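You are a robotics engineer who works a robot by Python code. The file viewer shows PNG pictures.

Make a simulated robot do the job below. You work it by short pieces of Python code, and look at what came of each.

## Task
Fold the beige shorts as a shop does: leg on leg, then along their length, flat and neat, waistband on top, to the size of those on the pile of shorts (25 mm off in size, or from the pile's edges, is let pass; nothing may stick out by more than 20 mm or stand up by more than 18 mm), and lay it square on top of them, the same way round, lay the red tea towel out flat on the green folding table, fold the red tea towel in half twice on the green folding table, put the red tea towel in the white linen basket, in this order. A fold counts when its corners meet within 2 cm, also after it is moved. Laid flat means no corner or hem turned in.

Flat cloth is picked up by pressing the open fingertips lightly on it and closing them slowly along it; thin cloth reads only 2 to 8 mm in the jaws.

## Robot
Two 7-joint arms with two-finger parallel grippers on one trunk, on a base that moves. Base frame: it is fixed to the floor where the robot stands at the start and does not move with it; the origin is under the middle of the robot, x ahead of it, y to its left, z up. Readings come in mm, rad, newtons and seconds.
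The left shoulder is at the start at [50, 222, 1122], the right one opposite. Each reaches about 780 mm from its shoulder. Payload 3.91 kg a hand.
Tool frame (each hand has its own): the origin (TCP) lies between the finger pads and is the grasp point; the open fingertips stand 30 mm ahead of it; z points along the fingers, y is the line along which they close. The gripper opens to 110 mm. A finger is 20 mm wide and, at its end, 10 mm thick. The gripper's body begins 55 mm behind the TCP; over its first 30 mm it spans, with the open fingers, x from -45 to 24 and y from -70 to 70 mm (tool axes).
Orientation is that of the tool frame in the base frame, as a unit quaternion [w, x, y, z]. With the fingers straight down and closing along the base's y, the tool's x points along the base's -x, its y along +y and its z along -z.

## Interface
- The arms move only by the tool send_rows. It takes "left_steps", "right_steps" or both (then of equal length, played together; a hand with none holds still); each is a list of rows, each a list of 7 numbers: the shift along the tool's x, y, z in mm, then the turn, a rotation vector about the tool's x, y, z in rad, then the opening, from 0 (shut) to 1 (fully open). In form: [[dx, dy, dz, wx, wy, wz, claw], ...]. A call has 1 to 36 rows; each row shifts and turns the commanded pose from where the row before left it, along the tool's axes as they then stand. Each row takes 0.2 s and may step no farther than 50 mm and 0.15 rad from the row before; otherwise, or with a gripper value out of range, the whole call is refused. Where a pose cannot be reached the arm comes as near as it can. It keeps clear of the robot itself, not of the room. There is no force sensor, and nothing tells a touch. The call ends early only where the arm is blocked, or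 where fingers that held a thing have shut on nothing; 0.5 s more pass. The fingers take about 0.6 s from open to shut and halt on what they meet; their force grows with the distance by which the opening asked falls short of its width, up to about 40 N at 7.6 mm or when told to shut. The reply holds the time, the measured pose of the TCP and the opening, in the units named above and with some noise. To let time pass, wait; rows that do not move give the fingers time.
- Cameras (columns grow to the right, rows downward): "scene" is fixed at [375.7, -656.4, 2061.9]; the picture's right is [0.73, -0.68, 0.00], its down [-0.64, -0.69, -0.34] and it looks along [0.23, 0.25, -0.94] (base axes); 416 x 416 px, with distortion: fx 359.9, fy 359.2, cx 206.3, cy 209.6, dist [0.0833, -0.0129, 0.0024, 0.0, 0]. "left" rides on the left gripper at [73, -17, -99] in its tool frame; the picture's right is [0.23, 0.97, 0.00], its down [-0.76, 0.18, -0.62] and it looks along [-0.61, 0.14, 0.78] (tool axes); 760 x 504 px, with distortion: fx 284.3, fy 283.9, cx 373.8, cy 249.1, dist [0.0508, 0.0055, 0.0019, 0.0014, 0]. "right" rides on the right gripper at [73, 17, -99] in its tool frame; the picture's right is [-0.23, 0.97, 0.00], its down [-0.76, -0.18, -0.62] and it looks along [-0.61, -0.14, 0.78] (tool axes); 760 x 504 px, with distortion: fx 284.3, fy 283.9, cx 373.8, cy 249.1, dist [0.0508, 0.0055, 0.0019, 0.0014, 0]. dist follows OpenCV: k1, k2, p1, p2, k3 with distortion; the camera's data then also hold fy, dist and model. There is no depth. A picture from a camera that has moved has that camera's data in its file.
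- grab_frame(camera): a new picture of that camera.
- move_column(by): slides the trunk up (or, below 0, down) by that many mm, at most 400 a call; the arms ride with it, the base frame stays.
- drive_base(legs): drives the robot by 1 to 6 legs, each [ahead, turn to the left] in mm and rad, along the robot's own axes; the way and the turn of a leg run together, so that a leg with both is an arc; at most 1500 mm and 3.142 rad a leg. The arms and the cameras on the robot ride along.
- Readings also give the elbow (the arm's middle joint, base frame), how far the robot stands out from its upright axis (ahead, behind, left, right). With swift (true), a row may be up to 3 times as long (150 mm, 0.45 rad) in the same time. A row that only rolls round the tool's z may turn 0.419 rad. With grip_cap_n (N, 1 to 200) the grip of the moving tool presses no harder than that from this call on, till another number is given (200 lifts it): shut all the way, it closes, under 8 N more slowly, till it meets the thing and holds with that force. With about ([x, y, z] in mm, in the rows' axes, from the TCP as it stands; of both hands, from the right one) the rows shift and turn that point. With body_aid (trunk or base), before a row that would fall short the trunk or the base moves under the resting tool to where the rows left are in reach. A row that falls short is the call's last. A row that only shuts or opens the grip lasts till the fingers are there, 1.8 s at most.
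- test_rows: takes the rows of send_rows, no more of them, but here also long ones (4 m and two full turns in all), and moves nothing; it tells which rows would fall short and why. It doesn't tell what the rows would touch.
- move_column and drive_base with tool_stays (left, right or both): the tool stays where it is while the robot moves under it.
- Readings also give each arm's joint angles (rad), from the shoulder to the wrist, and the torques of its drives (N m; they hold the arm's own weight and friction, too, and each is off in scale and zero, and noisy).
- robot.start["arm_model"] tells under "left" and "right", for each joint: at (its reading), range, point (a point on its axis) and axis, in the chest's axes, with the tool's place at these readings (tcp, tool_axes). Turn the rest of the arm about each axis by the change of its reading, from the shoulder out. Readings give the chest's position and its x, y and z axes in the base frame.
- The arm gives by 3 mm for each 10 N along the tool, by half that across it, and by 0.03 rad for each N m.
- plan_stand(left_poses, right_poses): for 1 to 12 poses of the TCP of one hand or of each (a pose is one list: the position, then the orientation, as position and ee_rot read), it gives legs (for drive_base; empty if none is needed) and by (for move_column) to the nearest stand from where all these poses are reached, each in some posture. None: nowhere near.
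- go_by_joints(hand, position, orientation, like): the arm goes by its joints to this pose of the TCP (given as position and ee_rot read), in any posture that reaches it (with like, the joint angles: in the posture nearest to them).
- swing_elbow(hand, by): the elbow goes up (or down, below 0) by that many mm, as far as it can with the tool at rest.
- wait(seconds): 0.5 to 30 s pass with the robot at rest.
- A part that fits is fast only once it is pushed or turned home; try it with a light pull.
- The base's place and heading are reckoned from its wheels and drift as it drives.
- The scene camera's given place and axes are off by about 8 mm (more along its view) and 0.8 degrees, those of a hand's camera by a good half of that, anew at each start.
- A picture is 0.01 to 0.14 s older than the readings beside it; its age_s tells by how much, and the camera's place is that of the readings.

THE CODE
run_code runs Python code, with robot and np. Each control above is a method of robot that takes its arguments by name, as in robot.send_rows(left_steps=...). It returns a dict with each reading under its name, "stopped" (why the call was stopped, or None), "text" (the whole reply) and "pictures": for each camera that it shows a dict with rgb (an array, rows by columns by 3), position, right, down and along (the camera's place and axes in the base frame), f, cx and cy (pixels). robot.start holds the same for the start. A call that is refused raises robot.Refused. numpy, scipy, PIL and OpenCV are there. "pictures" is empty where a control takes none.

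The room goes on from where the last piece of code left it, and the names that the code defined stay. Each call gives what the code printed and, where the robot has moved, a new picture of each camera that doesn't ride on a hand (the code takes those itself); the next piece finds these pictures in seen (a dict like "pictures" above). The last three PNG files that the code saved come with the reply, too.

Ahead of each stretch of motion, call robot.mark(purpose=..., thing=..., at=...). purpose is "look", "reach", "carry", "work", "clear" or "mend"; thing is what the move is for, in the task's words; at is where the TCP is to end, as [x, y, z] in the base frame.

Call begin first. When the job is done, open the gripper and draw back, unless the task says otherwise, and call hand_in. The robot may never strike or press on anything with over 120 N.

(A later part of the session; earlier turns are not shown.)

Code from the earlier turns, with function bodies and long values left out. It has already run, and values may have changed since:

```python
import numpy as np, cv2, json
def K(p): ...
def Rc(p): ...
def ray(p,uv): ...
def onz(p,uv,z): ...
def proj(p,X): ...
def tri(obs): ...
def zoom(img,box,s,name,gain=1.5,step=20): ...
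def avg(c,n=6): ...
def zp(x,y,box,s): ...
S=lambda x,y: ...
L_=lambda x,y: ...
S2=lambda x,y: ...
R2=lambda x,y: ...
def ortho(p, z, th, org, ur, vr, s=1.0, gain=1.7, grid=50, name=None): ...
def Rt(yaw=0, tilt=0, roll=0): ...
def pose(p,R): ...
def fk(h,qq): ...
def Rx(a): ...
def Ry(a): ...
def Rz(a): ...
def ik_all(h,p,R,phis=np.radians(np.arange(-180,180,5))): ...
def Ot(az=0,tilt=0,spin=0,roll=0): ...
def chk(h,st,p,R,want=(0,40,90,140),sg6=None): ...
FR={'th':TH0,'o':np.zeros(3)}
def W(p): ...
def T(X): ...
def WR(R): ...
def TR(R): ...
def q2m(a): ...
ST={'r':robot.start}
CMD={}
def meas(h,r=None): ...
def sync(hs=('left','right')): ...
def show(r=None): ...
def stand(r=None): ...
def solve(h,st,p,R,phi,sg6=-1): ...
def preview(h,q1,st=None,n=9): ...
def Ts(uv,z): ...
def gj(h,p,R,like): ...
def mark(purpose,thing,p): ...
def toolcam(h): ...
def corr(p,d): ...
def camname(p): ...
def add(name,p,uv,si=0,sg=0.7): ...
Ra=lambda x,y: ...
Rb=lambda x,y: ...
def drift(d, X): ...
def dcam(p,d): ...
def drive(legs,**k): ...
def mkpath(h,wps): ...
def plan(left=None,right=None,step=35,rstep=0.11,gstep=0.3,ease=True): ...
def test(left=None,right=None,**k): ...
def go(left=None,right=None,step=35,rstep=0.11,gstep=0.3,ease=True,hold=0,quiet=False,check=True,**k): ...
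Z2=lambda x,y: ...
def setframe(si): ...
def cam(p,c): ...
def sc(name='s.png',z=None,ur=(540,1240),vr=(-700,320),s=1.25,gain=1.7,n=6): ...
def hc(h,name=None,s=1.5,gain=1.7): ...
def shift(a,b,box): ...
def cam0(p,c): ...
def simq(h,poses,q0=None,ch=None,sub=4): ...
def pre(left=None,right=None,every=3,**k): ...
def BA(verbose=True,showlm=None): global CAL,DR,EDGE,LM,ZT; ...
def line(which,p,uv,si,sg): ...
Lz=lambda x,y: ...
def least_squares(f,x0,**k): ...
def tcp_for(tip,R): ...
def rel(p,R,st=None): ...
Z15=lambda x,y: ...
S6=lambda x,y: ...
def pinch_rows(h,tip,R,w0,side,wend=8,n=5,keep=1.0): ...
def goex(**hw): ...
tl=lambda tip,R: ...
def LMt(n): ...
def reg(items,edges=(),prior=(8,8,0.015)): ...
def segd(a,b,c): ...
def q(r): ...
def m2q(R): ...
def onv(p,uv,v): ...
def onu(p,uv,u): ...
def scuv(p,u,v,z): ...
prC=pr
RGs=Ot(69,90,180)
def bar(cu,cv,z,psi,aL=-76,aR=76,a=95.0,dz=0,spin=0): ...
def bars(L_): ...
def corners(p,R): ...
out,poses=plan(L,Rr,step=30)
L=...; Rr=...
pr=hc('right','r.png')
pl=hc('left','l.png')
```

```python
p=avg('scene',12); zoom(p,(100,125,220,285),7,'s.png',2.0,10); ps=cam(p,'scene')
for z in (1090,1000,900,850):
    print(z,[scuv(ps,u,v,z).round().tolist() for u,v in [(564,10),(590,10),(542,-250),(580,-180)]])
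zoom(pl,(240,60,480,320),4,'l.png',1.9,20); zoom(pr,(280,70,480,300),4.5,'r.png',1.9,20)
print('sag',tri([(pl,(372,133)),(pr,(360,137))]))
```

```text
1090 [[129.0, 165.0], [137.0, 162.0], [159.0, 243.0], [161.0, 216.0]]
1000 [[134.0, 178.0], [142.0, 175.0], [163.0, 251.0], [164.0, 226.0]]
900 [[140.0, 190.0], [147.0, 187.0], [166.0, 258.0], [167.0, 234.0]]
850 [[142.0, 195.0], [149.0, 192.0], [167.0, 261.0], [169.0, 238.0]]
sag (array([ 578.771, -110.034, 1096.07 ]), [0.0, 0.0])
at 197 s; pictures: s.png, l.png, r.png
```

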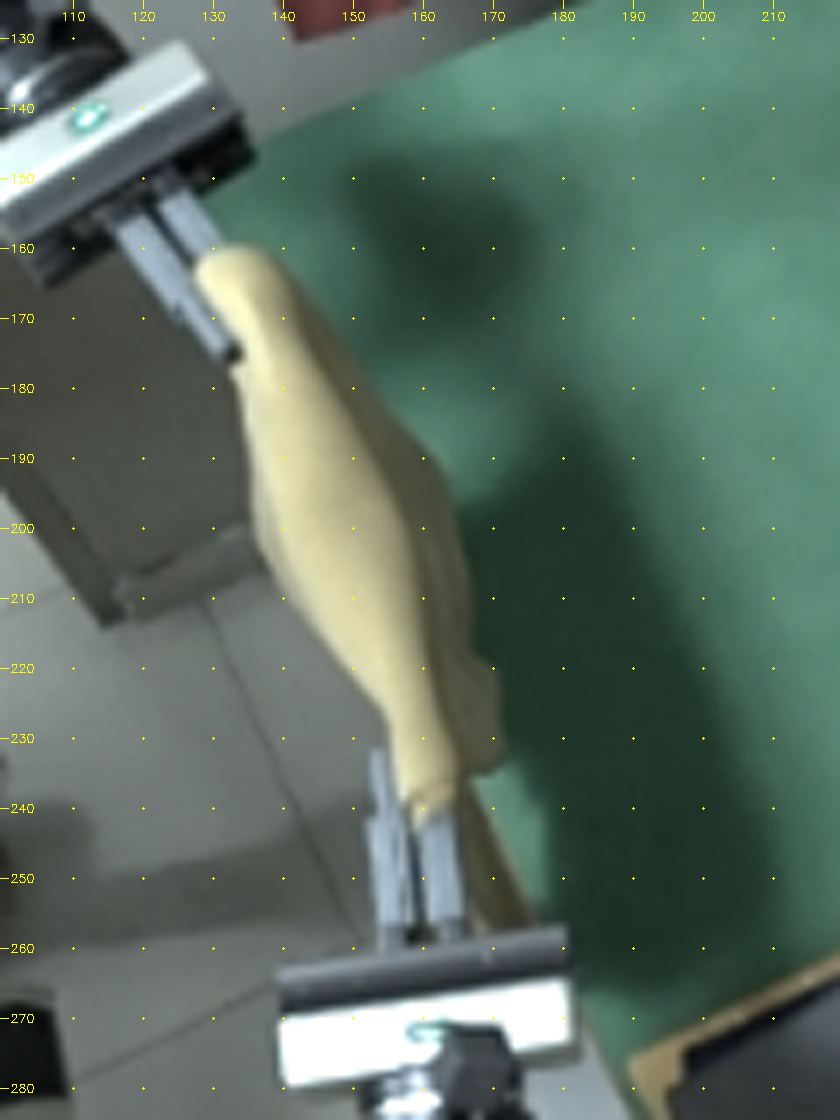

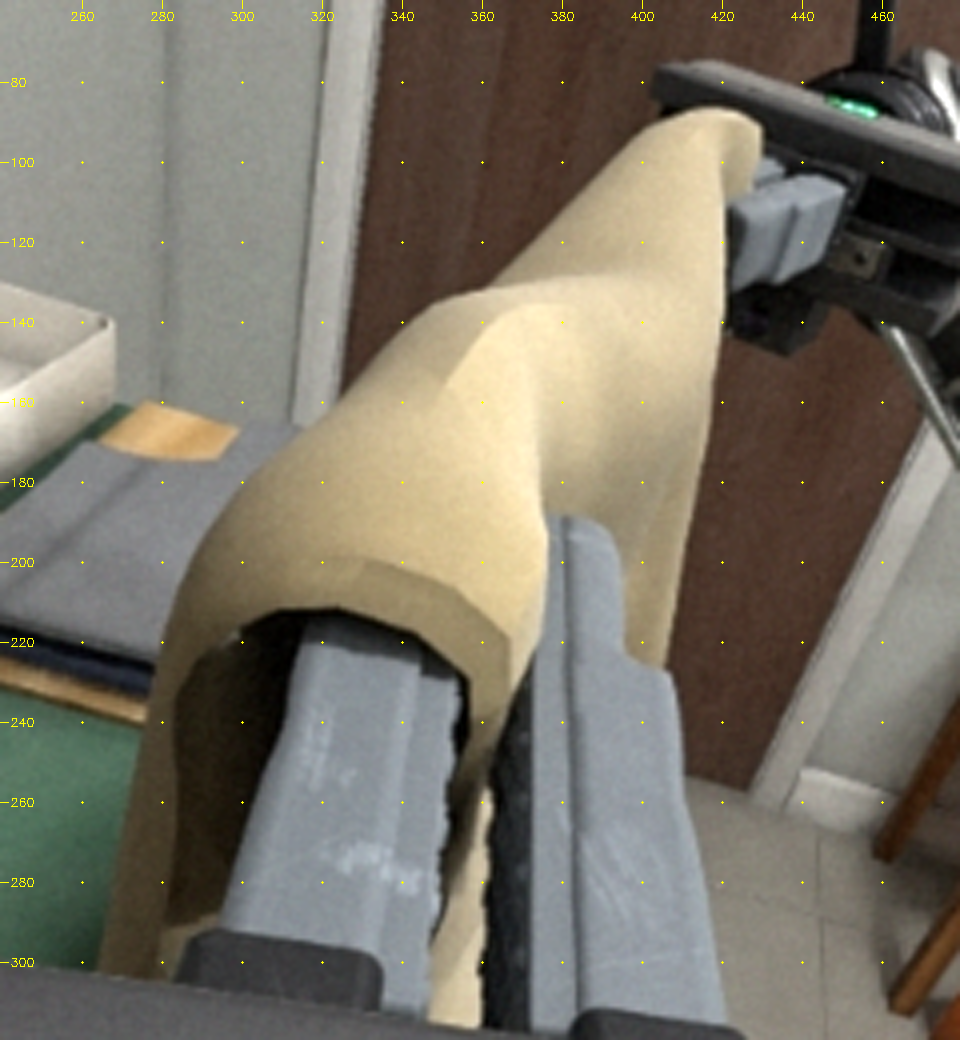

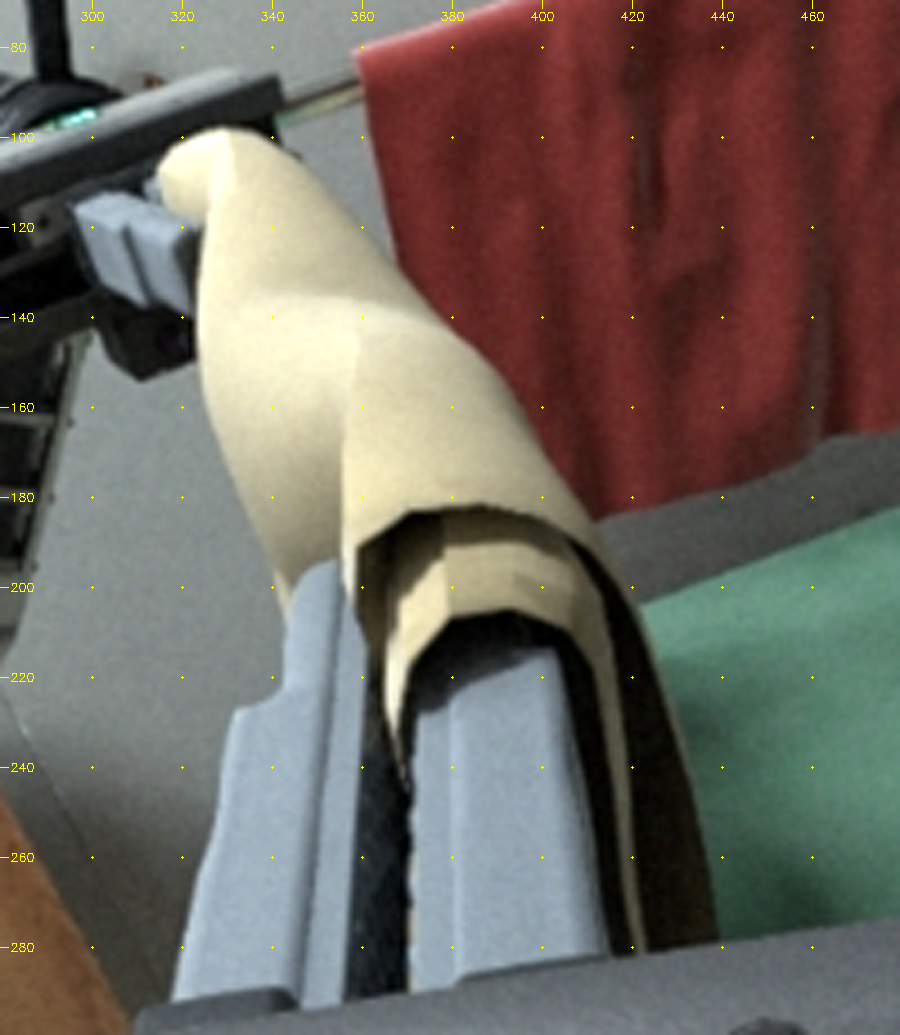

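```python
st=stand(); print(st)
mark('carry','beige shorts',(620,-630,1090))
t1=np.radians(-90-st[2])
r=drive([[0,float(t1)],[float(st[1]+444),0.0],[119.4,float(np.pi/2)]])
print(r['stopped'])
pl=hc('left','l.png'); pr=hc('right','r.png')
```

```text
(np.float64(121.15862857309145), np.float64(58.51161206789368), np.float64(-10.191370082149742), np.float64(1125.3))
t 207.5 base [ 178. -522.] -2.0 chest z 1125.3
left [ 624.  -509.1 1089.7] err [0. 0. 0.] 0.0 w 5.2 elb [ 387. -274.  870.] q [ 0.46  0.13 -0.13  2.07  1.33 -1.21  2.6 ]
right [ 640.1 -760.3 1088.7] err [0. 0. 0.] 0.0 w 3.9 elb [ 371. -909.  925.] q [ 0.58  0.55  0.1   1.61  2.04 -1.52  2.24]
None
at 208 s; pictures: scene, l.png, r.png
```

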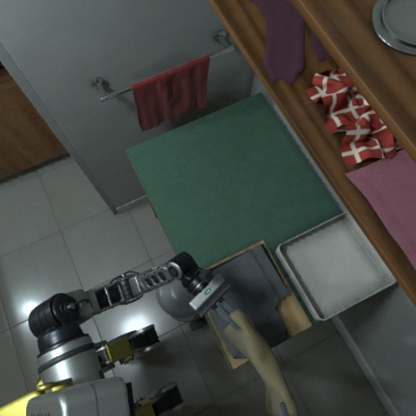

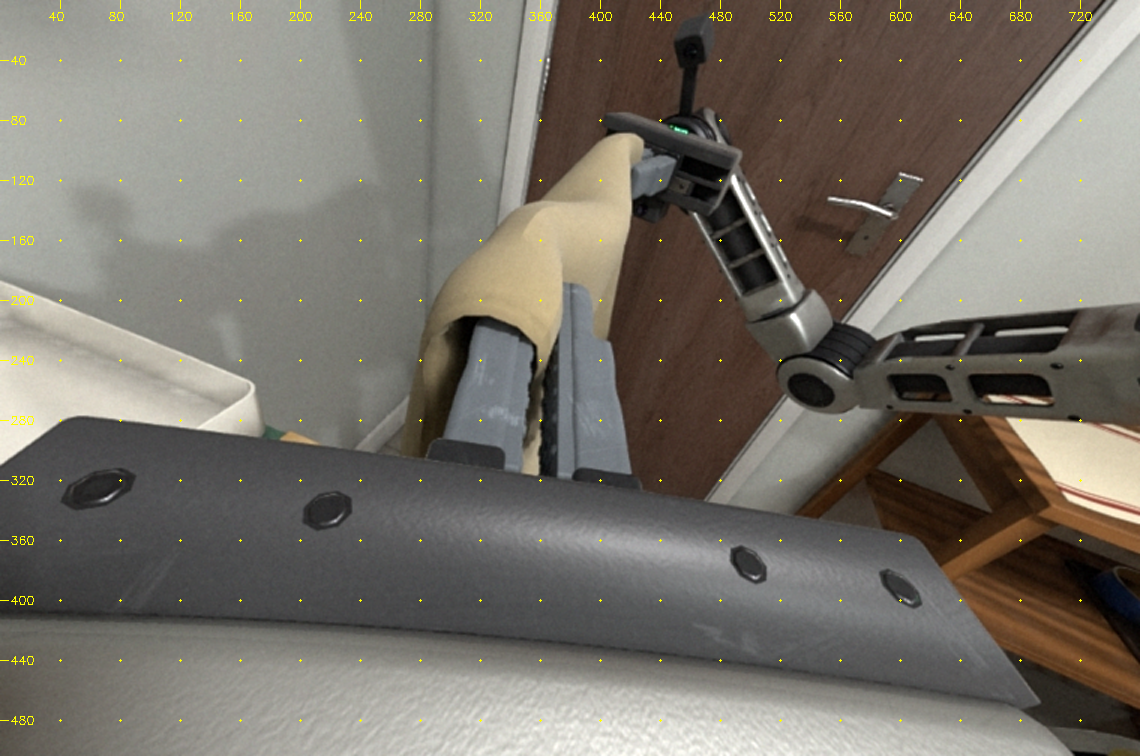

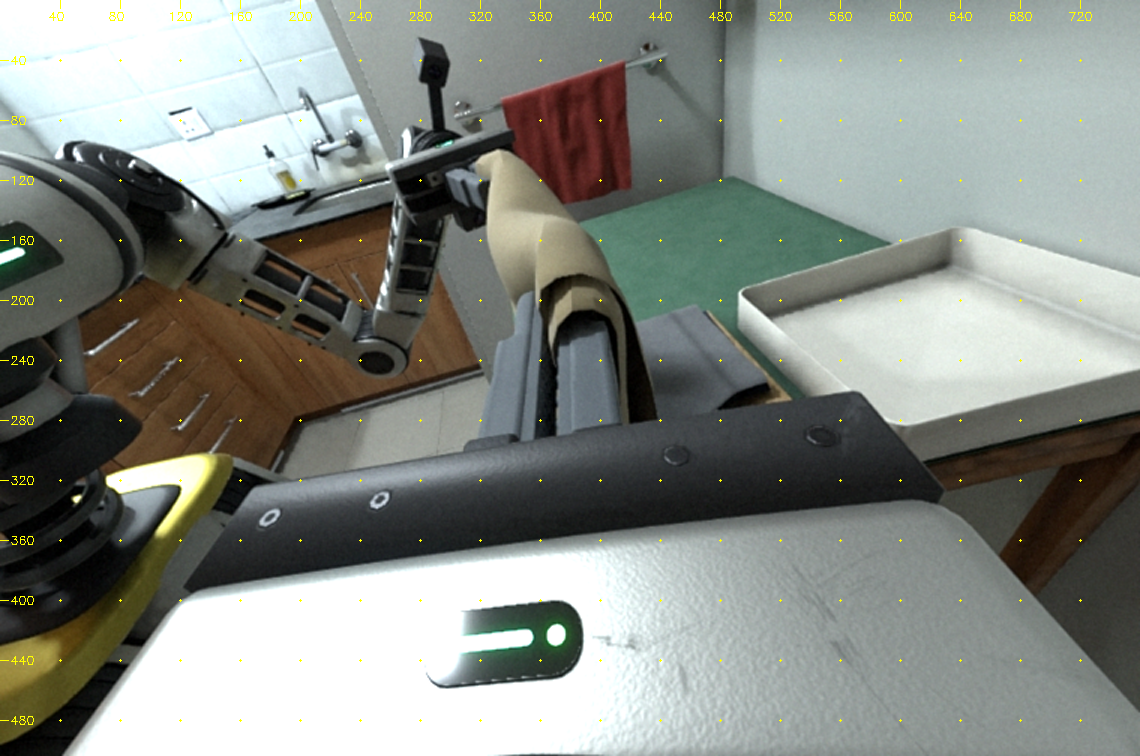

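```python
try: print({k:np.round(LMt(k)).tolist() for k in LM})
except Exception as e: print(e)
psOld=ps
raw_r=avg('right',4); raw_l=avg('left',4); raw_s=avg('scene',10)
def led(p,box):
    x0,y0,x1,y1=box; a=p['rgb'][y0:y1,x0:x1].astype(float); w=np.clip(a[...,1]-a[...,0]-8,0,None)
    yy,xx=np.mgrid[y0:y1,x0:x1]; return np.array([(w*xx).sum(),(w*yy).sum()])/w.sum()
zoom(raw_r,(440,90,680,290),4.5,'r.png',1.5,10); zoom(raw_s,(180,225,320,365),7,'s.png',1.8,10)
prE=cam(raw_r,'right')
for k in ['tabFL','boardFL']: print(k,scuv(prE,*LMt(k)))
print(led(psOld,(107,136,118,146)))
```

```text
{'bFL': [1191.0, -379.0, 838.0], 'bFR': [1187.0, -653.0, 837.0], 'bNL': [908.0, -379.0, 837.0], 'bNR': [903.0, -644.0, 838.0], 'boardFL': [883.0, -323.0, 788.0], 'boardFR': [879.0, -649.0, 786.0], 'boardNL': [587.0, -318.0, 782.0], 'boardNR': [580.0, -644.0, 788.0], 'crotch': [829.0, -40.0, 782.0], 'gFL': [864.0, -337.0, 814.0], 'gFR': [862.0, -528.0, 813.0], 'hemLi': [643.0, 1.0, 781.0], 'hemLo': [652.0, 282.0, 779.0], 'hemRi': [640.0, -69.0, 781.0], 'hemTab': [652.0, 255.0, 779.0], 'pileFL': [868.0, -335.0, 809.0], 'pileNL': [600.0, -338.0, 818.0], 'pileNR': [596.0, -609.0, 812.0], 'railF': [1066.0, 268.0, 1072.0], 'railN': [576.0, 278.0, 1073.0], 'tabFL': [1208.0, 247.0, 778.0], 'tabNL': [588.0, 255.0, 778.0], 'towBackN': [690.0, 287.0, 855.0], 'towBotF': [950.0, 262.0, 820.0], 'towBotN': [678.0, 271.0, 828.0], 'towTopF': [971.0, 268.0, 1083.0], 'towTopN': [684.0, 279.0, 1085.0], 'wC': [1058.0, -46.0, 783.0], 'wL': [1126.0, 143.0, 796.0], 'wR': [1112.0, -246.0, 786.0], 'wRb': [1073.0, -245.0, 782.0], 'wT': [1087.0, -152.0, 800.0], 'wTb': [1050.0, -160.0, 790.0], 'wX': [1066.0, -161.0, 783.0], 'wallEnd': [390.0, 354.0, 0.0], 'lt+': [468.0, 177.0, 1164.0], 'lt-': [427.0, 64.0, 1164.0],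 'rt-': [459.0, -232.0, 1233.0]}
tabFL [487.856 117.962]
boardFL [471.639 207.937]
[112.243 141.502]
at 208 s; pictures: r.png, s.png
```

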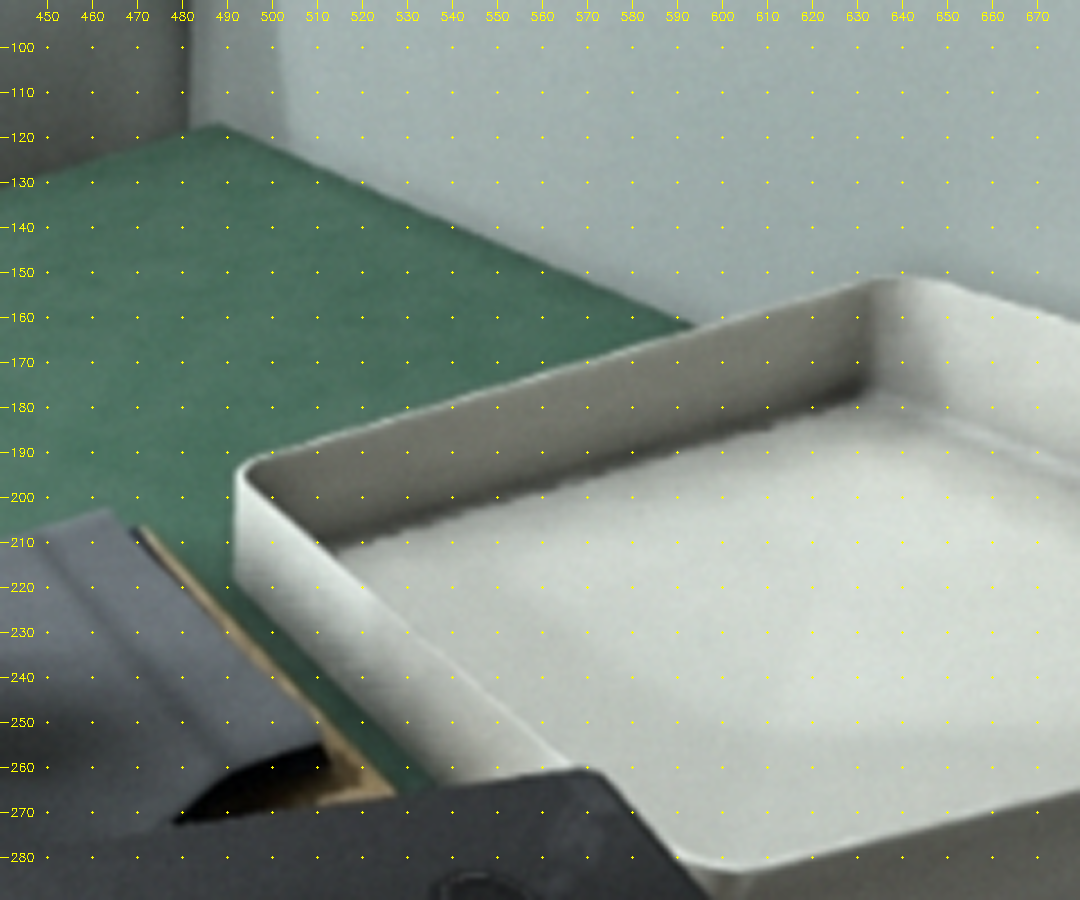

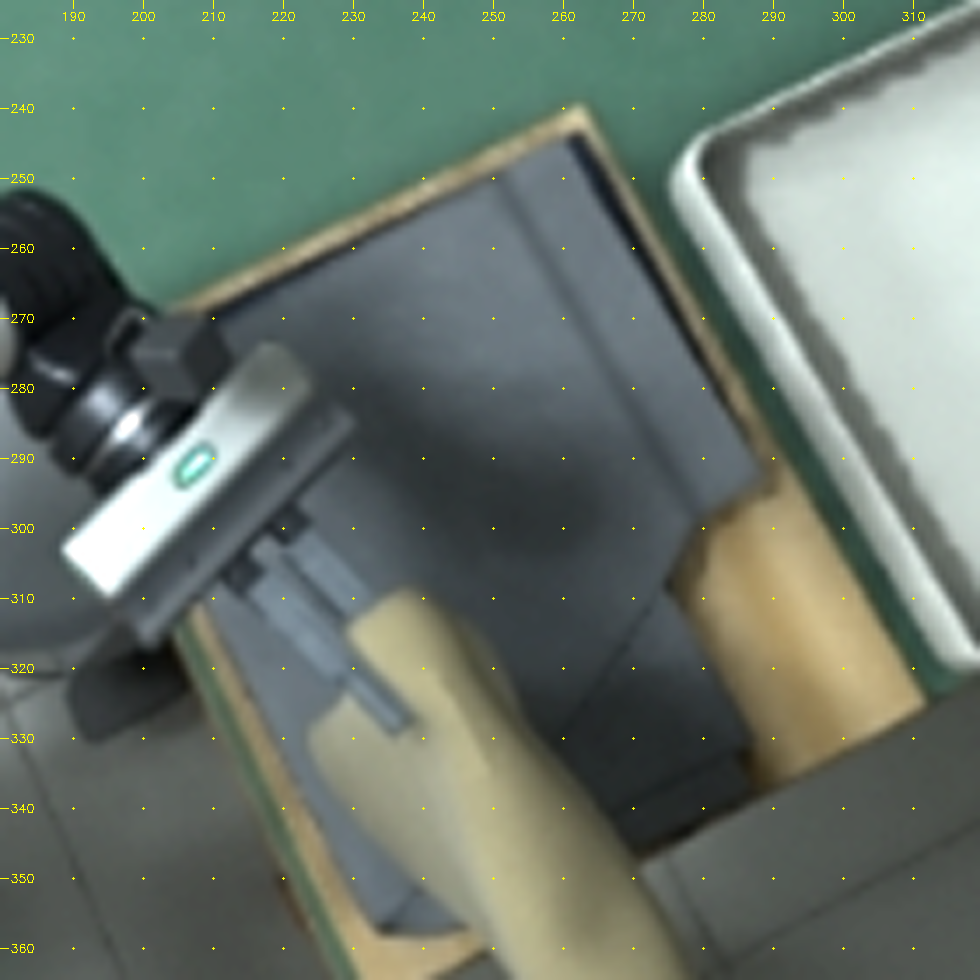

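```python
ps=cam(raw_s,'scene')
Xo=onz(psOld,(112.24,141.5),1089.5+24); ledT=Ot(-81,90,180).T@(Xo-np.array([564.1,6,1089.5])); print('led in tool',ledT)
uvn=led(raw_s,(201,285,214,297)); Xn=onz(ps,uvn,1089.7+24)
Rl=Rz(-FR['th'])@CMD['left'][1]; print(uvn,Xn,T(CMD['left'][0])+Rl@ledT)
for uv in [(223.5,330),(226,337),(240,353),(247,359)]: print(uv,onz(ps,uv,890).round())
for k,uv in [('gFL',(260,244.5)),('gFR',(288.5,294))]: print(k,onz(ps,uv,813).round(),LMt(k).round())
print(tri([(ps,(260,244.5)),(prE,(464,202.5))]),tri([(ps,(288.5,294)),(prE,(510,254))]))
```

```text
led in tool [ 24.     -0.244 -86.059]
[207.04 291.23] [ 597.879 -428.87  1113.7  ] [ 598.423 -426.953 1113.701]
(223.5, 330) [ 604. -530.  890.]
(226, 337) [ 601. -551.  890.]
(240, 353) [ 617. -609.  890.]
(247, 359) [ 627. -632.  890.]
gFL [ 860. -339.  813.] [ 864. -337.  814.]
gFR [ 858. -530.  813.] [ 862. -528.  813.]
(array([ 858.643, -339.48 ,  818.813]), [0.2, 0.2]) (array([ 855.159, -529.419,  818.581]), [1.1, 1.1])
at 208 s; pictures: none, as the robot has not moved
```

```python
zoom(prC,(480,60,760,320),4,'r.png',1.5,20)
for uv in [(530,143),(529,155),(640,172),(755,200),(755,220),(640,110),(755,80)]:
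    print(uv,[onu(prC,uv,u).round().tolist() for u in (596,606,620)], onv(prC,uv,-345).round())
path=[(760,-490,1085,1,-78,78,97.5),(845,-470,1055,0,-78,78,98.5),(835,-470,1020,0,-78,78,98.5),(790,-470,990,0,-78,78,98.5),(700,-470,922,0,-78,78,98.5),(650,-470,884,0,-78,78,98.5),(614,-470,850,0,-78,78,98.5)]
L,Rr=bars(path); pre(L,Rr,every=3,step=25)
```

```text
(530, 143) [[596.0, -344.0, 817.0], [606.0, -336.0, 813.0], [620.0, -324.0, 808.0]] [ 595. -345.  817.]
(529, 155) [[596.0, -345.0, 813.0], [606.0, -337.0, 808.0], [620.0, -325.0, 802.0]] [ 596. -345.  812.]
(640, 172) [[596.0, -384.0, 816.0], [606.0, -379.0, 812.0], [620.0, -372.0, 807.0]] [ 676. -345.  785.]
(755, 200) [[596.0, -406.0, 816.0], [606.0, -403.0, 812.0], [620.0, -399.0, 806.0]] [ 824. -345.  724.]
(755, 220) [[596.0, -408.0, 812.0], [606.0, -405.0, 807.0], [620.0, -402.0, 801.0]] [ 850. -345.  698.]
(640, 110) [[596.0, -377.0, 832.0], [606.0, -372.0, 830.0], [620.0, -364.0, 826.0]] [ 654. -345.  818.]
(755, 80) [[596.0, -395.0, 839.0], [606.0, -391.0, 837.0], [620.0, -385.0, 835.0]] [ 727. -345.  816.]
l 0 tcp [ 631. -495. 1090.] wr [ 574. -313. 1090.] elb [ 390. -266.  873.] [ 0.48  0.15 -0.09  2.04  1.38 -1.23  2.57] 0
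l 3 tcp [ 671. -425. 1089.] wr [ 621. -241. 1089.] elb [ 409. -236.  892.] [ 0.56  0.25  0.05  1.82  1.6  -1.35  2.41] 0
l 6 tcp [ 722. -376. 1087.] wr [ 677. -192. 1087.] elb [ 440. -220.  924.] [ 0.72  0.3   0.09  1.49  1.7  -1.46  2.24] 0
l 9 tcp [ 793. -353. 1079.] wr [ 751. -167. 1079.] elb [ 485. -222.  983.] [ 0.98  0.31  0.05  0.98  1.7  -1.54  1.98] 0
l 12 tcp [ 837. -342. 1042.] wr [ 797. -156. 1042.] elb [ 519. -228. 1068.] [ 1.3   0.29 -0.01  0.24  1.66 -1.61  1.55] 0
l 15 tcp [ 786. -342.  992.] wr [ 747. -156.  992.] elb [ 468. -220.  957.] [ 0.87  0.31  0.06  0.86  1.72 -1.58  1.76] 0
l 18 tcp [ 728. -342.  949.] wr [ 689. -156.  949.] elb [ 411. -216.  900.] [ 0.58  0.31  0.12  1.19  1.76 -1.56  1.81] 0
l 21 tcp [ 670. -342.  905.] wr [ 631. -156.  905.] elb [ 351. -216.  865.] [ 0.34  0.3   0.18  1.39  1.79 -1.56  1.78] 0
l 24 tcp [ 615. -342.  858.] wr [ 576. -156.  858.] elb [ 295. -220.  845.] [ 0.13  0.28  0.23  1.49  1.81 -1.57  1.68] 0
l 25 tcp [ 608. -342.  850.] wr [ 568. -156.  850.] elb [ 287. -221.  843.] [ 0.1   0.27  0.23  1.5   1.81 -1.57  1.66] 0
r 0 tcp [ 646. -746. 1089.] wr [ 612. -933. 1088.] elb [ 376. -904.  924.] [ 0.6   0.52  0.07  1.61  2.01 -1.49  2.24] 0
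r 3 tcp [ 682. -677. 1088.] wr [ 647. -863. 1088.] elb [ 408. -869.  927.] [ 0.69  0.4  -0.08  1.57  1.88 -1.38  2.24] 0
r 6 tcp [ 729. -629. 1086.] wr [ 693. -816. 1086.] elb [ 442. -835.  945.] [ 0.82  0.28 -0.18  1.37  1.8  -1.32  2.17] 0
r 9 tcp [ 795. -607. 1079.] wr [ 758. -793. 1079.] elb [ 482. -802.  992.] [ 1.04  0.17 -0.23  0.94  1.78 -1.34  1.95] 0
r 12 tcp [ 837. -598. 1042.] wr [ 797. -784. 1042.] elb [ 509. -773. 1051.] [ 1.25  0.07 -0.22  0.36  1.79 -1.38  1.61] 0
r 15 tcp [ 786. -598.  992.] wr [ 747. -784.  992.] elb [ 461. -793.  954.] [ 0.89  0.14 -0.22  0.91  1.78 -1.31  1.78] 0
r 18 tcp [ 728. -598.  949.] wr [ 689. -784.  949.] elb [ 405. -807.  898.] [ 0.62  0.19 -0.21  1.23  1.78 -1.27  1.82] 0
r 21 tcp [ 670. -598.  905.] wr [ 631. -784.  905.] elb [ 347. -814.  863.] [ 0.39  0.22 -0.19  1.44  1.78 -1.24  1.79] 0
r 24 tcp [ 615. -598.  858.] wr [ 576. -784.  858.] elb [ 289. -817.  843.] [ 0.18  0.24 -0.17  1.55  1.79 -1.23  1.7 ] 0
r 25 tcp [ 608. -598.  850.] wr [ 568. -784.  850.] elb [ 282. -817.  841.] [ 0.15  0.24 -0.17  1.56  1.79 -1.23  1.67] 0
26 rows: every row is in reach
at 208 s; pictures: scene, r.png
```

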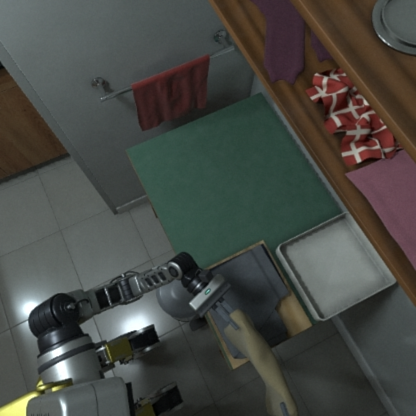

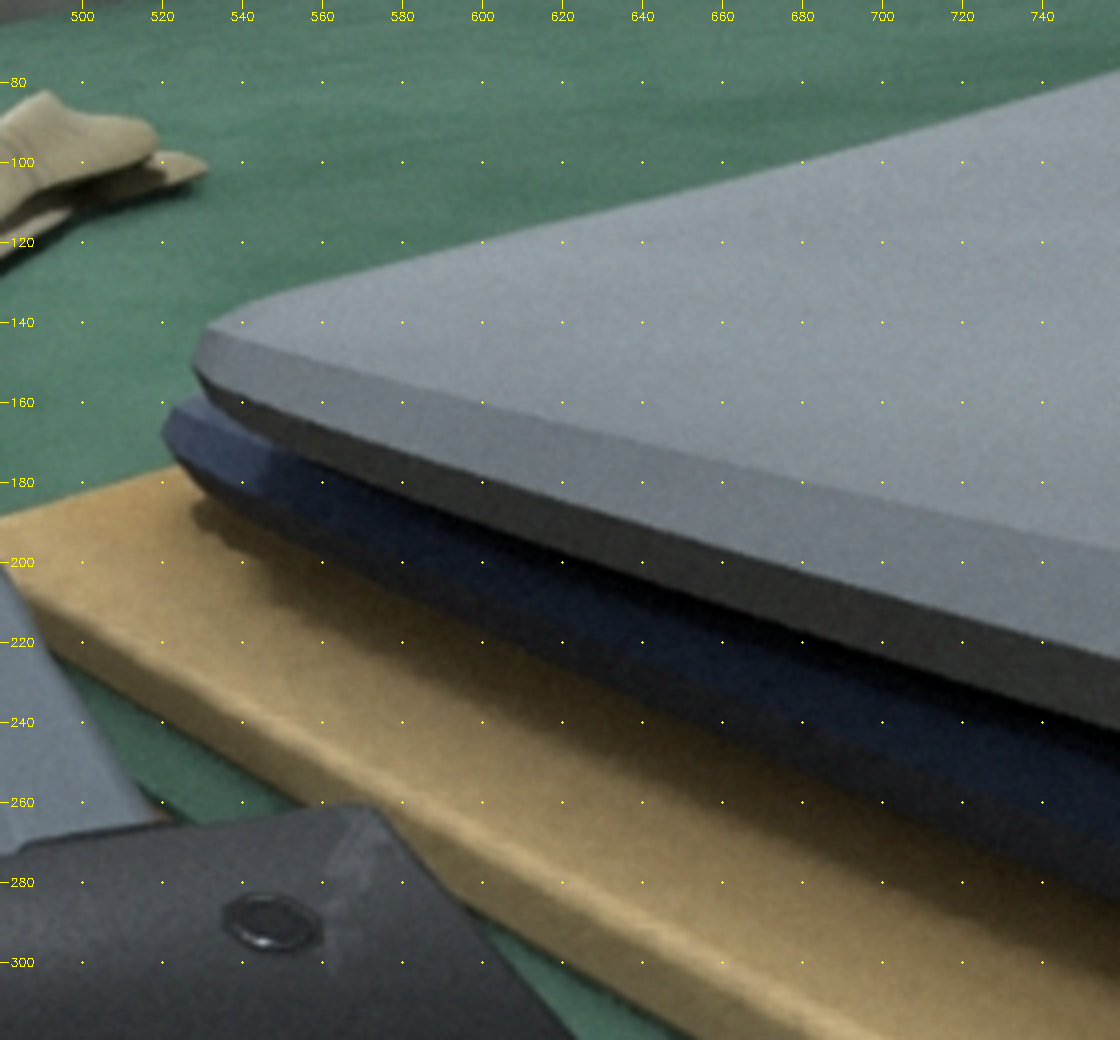

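```python
path=[(740,-510,1088,1.5,-78,78,97.5),(828,-470,1062,0,-78,78,98.5)]
L,Rr=bars(path); mark('carry','beige shorts',(606,-470,842))
go(L,Rr,step=24,hold=2)
p=avg('scene',10); zoom(p,(200,215,350,375),6.5,'s.png',1.8,10); ps=cam(p,'scene')
pl=hc('left','l.png'); pr=hc('right','r.png')
```

```text
15 rows
t 211.8 base [ 178. -522.] -2.0 chest z 1125.3
left [ 821.  -342.1 1061.5] err [-0.8  0.  -0.5] 0.3 w 5.2 elb [ 502. -222. 1019.] q [ 1.12  0.31  0.01  0.65  1.7  -1.58  1.79]
right [ 822.  -597.7 1061.4] err [ 0.2  0.2 -0.6] 0.3 w 3.9 elb [ 497. -785. 1019.] q [ 1.14  0.11 -0.23  0.66  1.78 -1.35  1.79]
at 214 s; pictures: scene, s.png, l.png, r.png
```

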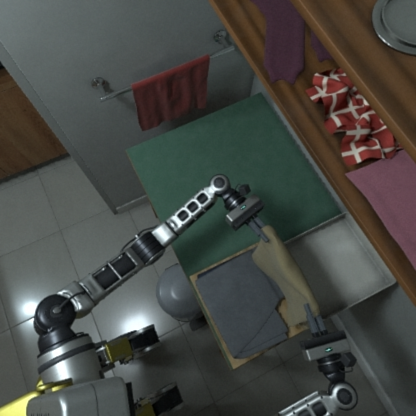

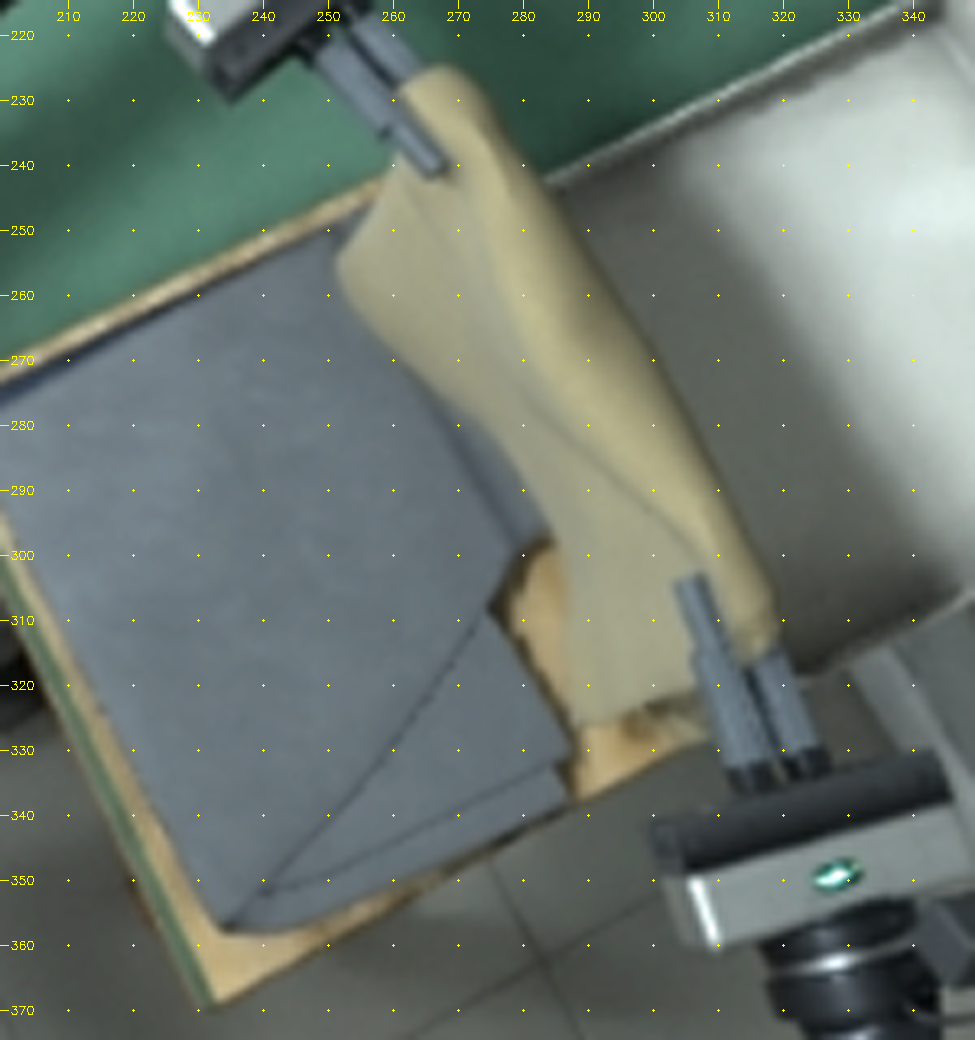

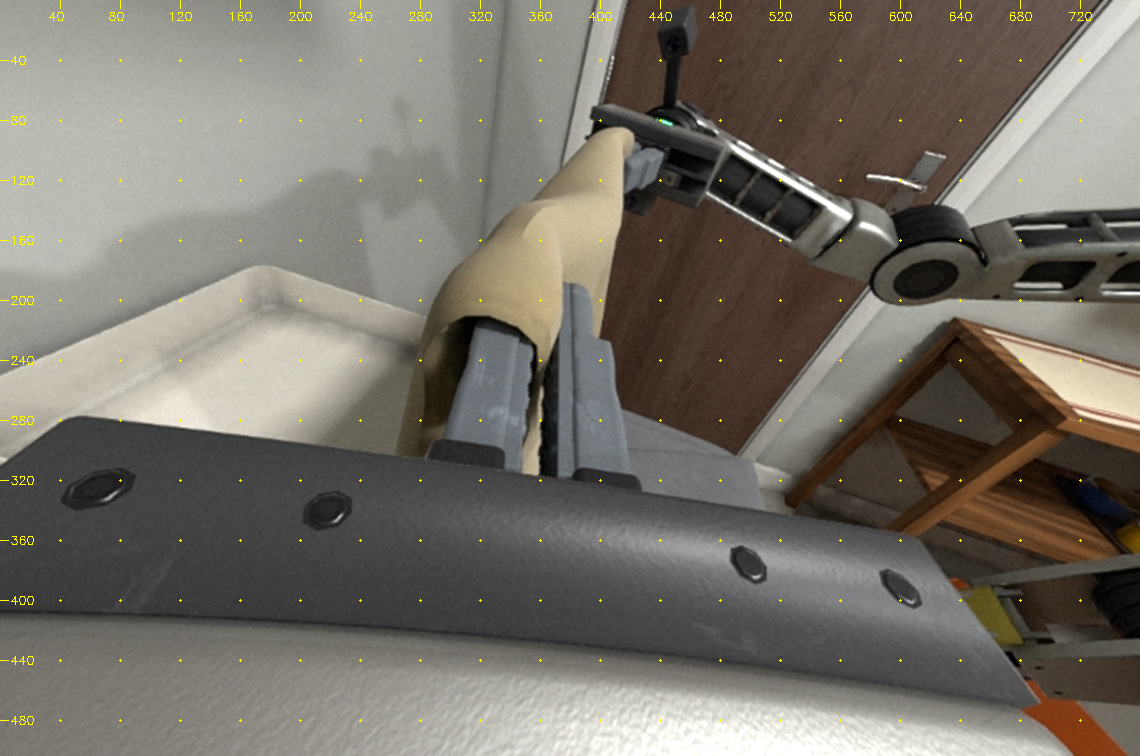

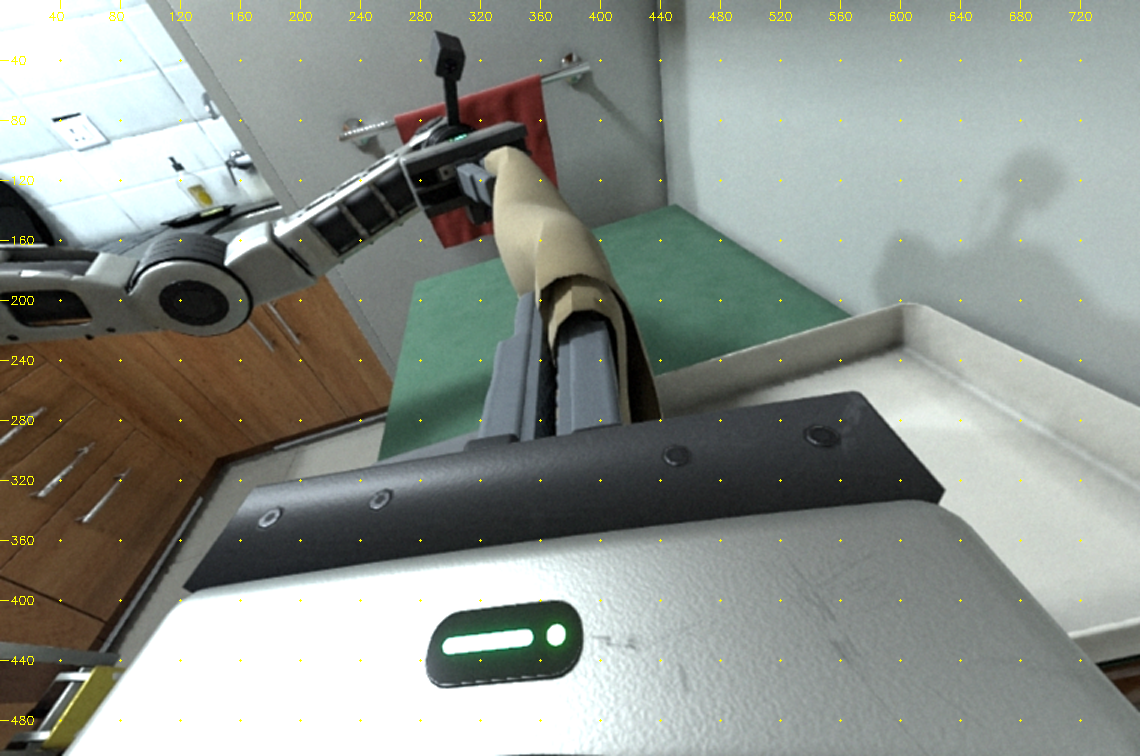

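```python
for uv in [(251,256),(265,273),(280,285),(287,305),(289,327)]: print(uv,onz(ps,uv,864).round())
B=lambda u,z,v=-470:(u,v,z,0,-78,78,98.5)
path=[B(837,1040),B(828,1023),B(802,1011),B(772,999),B(745,984),B(712,960)]
L,Rr=bars(path); go(L,Rr,step=13)
p=avg('scene',10); zoom(p,(200,215,350,375),6.5,'s.png',1.8,10); ps=cam(p,'scene')
pl=hc('left','l.png'); pr=hc('right','r.png')
```

```text
(251, 256) [ 799. -367.  864.]
(265, 273) [ 812. -437.  864.]
(280, 285) [ 835. -493.  864.]
(287, 305) [ 822. -557.  864.]
(289, 327) [ 792. -615.  864.]
15 rows
t 217.6 base [ 178. -522.] -2.0 chest z 1125.3
left [ 705.5 -342.3  960.3] err [-0.3 -0.2  0.3] 0.2 w 5.2 elb [ 392. -213.  888.] q [ 0.5   0.32  0.15  1.34  1.78 -1.55  1.89]
right [ 705.9 -597.5  960.8] err [0.1 0.4 0.8] 0.2 w 3.9 elb [ 389. -811.  887.] q [ 0.55  0.21 -0.19  1.38  1.75 -1.26  1.91]
at 218 s; pictures: scene, s.png, l.png, r.png
```

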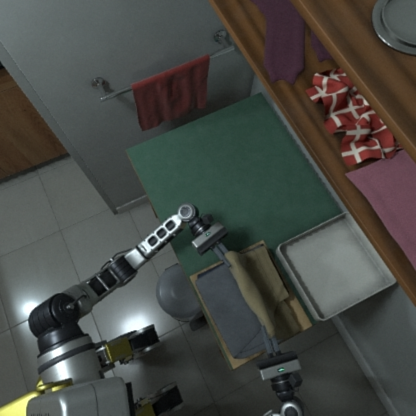

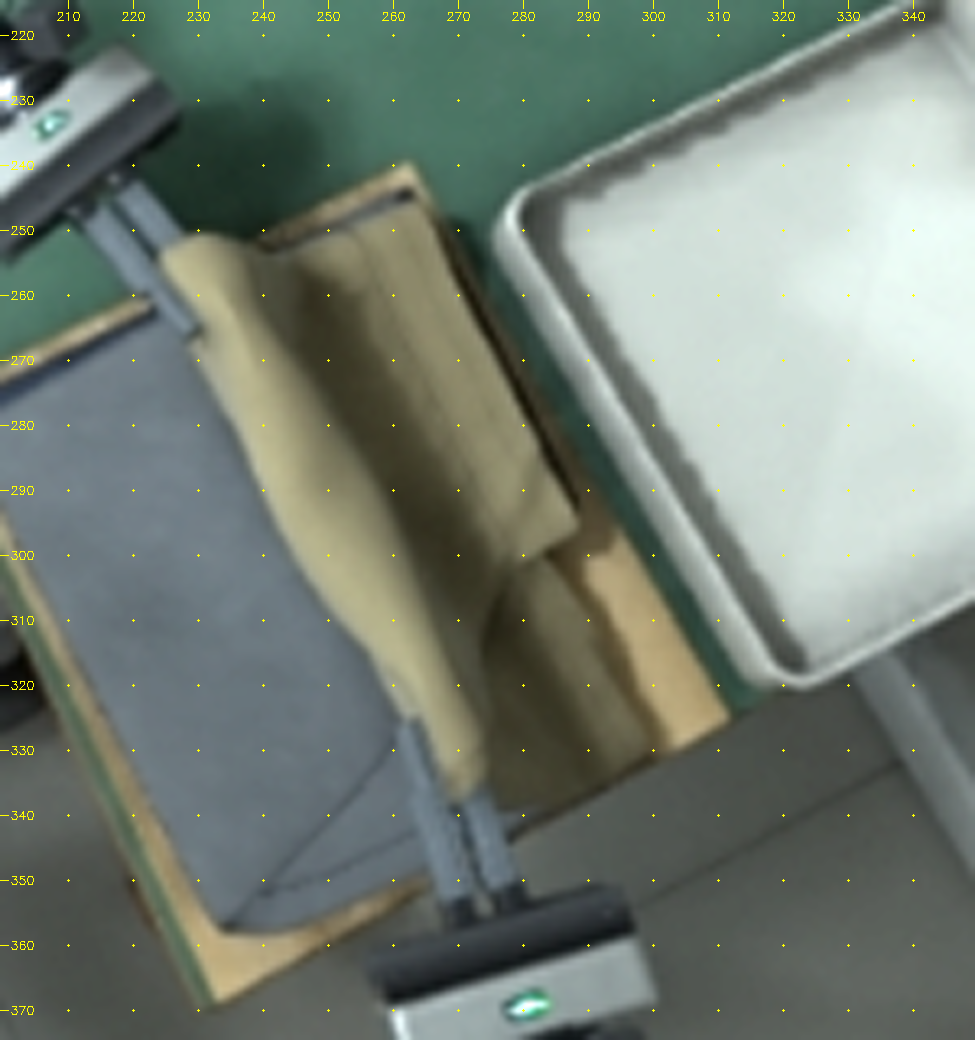

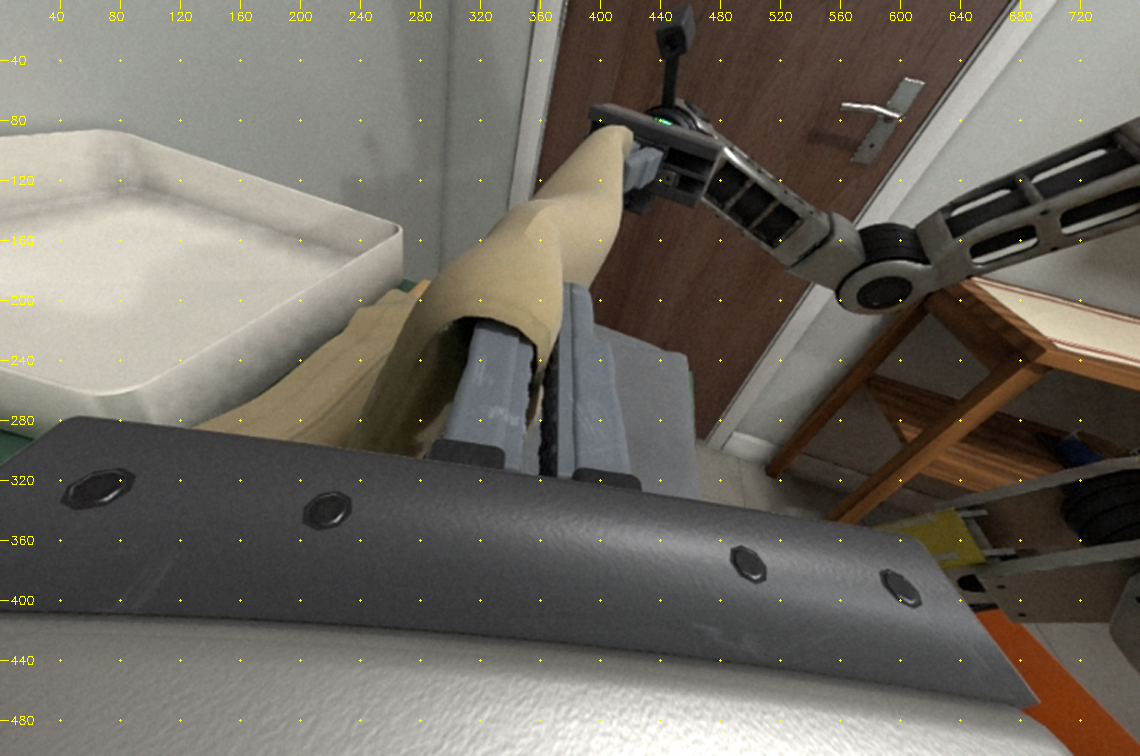

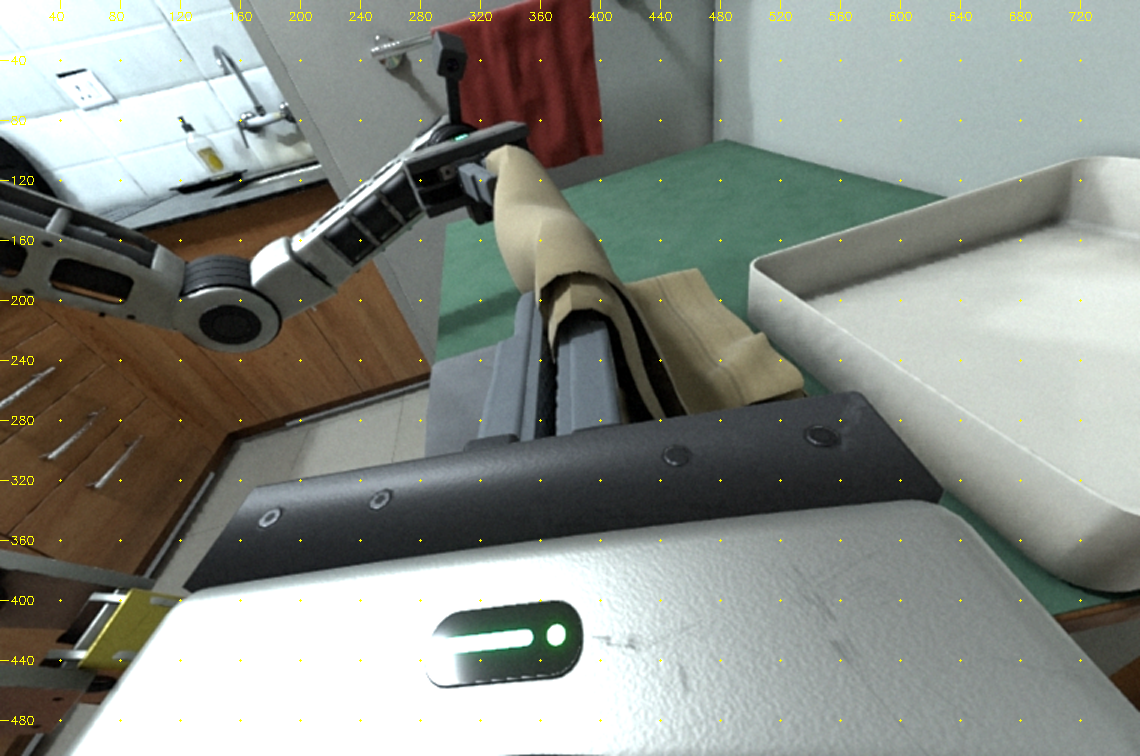

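```python
for uv in [(264,246),(276,272),(289,295),(286,302),(301,330)]: print(uv,onz(ps,uv,826).round())
for s in (40,-40):
    a,b=bar(700,-470,960,0,-78,78,98.5,spin=s); print(s,a[1][:,0].round(2),b[1][:,0].round(2))
sgn=1 if bar(700,-470,960,0,-78,78,98.5,spin=40)[0][1][0,0]>0 else -1
BS=lambda u,z,s,v=-470:dict(cu=u,cv=v,z=z,psi=0,aL=-78,aR=78,a=98.5,spin=sgn*s)
L,Rr=bars([BS(700,959,42)]); go(L,Rr,step=13,rstep=0.12)
p=avg('scene',10); zoom(p,(200,215,350,375),6.5,'s.png',1.8,10); ps=cam(p,'scene')
pl=hc('left','l.png'); pr=hc('right','r.png')
```

```text
(264, 246) [ 866. -352.  826.]
(276, 272) [ 856. -449.  826.]
(289, 295) [ 854. -533.  826.]
(286, 302) [ 833. -548.  826.]
(301, 330) [ 829. -643.  826.]
40 [0.63 0.13 0.77] [ 0.63 -0.13  0.77]
-40 [-0.63 -0.13  0.77] [-0.63  0.13  0.77]
8 rows
t 219.6 base [ 178. -522.] -2.0 chest z 1124.9
left [ 693.5 -342.   958.9] err [-0.2  0.2 -0.1] 0.5 w 5.2 elb [ 378. -202.  883.] q [ 0.45  0.36  0.12  1.41  1.83 -1.5   2.63]
right [ 693.6 -598.4  960. ] err [-0.1 -0.5  1. ] 0.2 w 3.9 elb [ 378. -827.  884.] q [ 0.52  0.26 -0.24  1.45  1.81 -1.2   2.66]
at 223 s; pictures: scene, s.png, l.png, r.png
```

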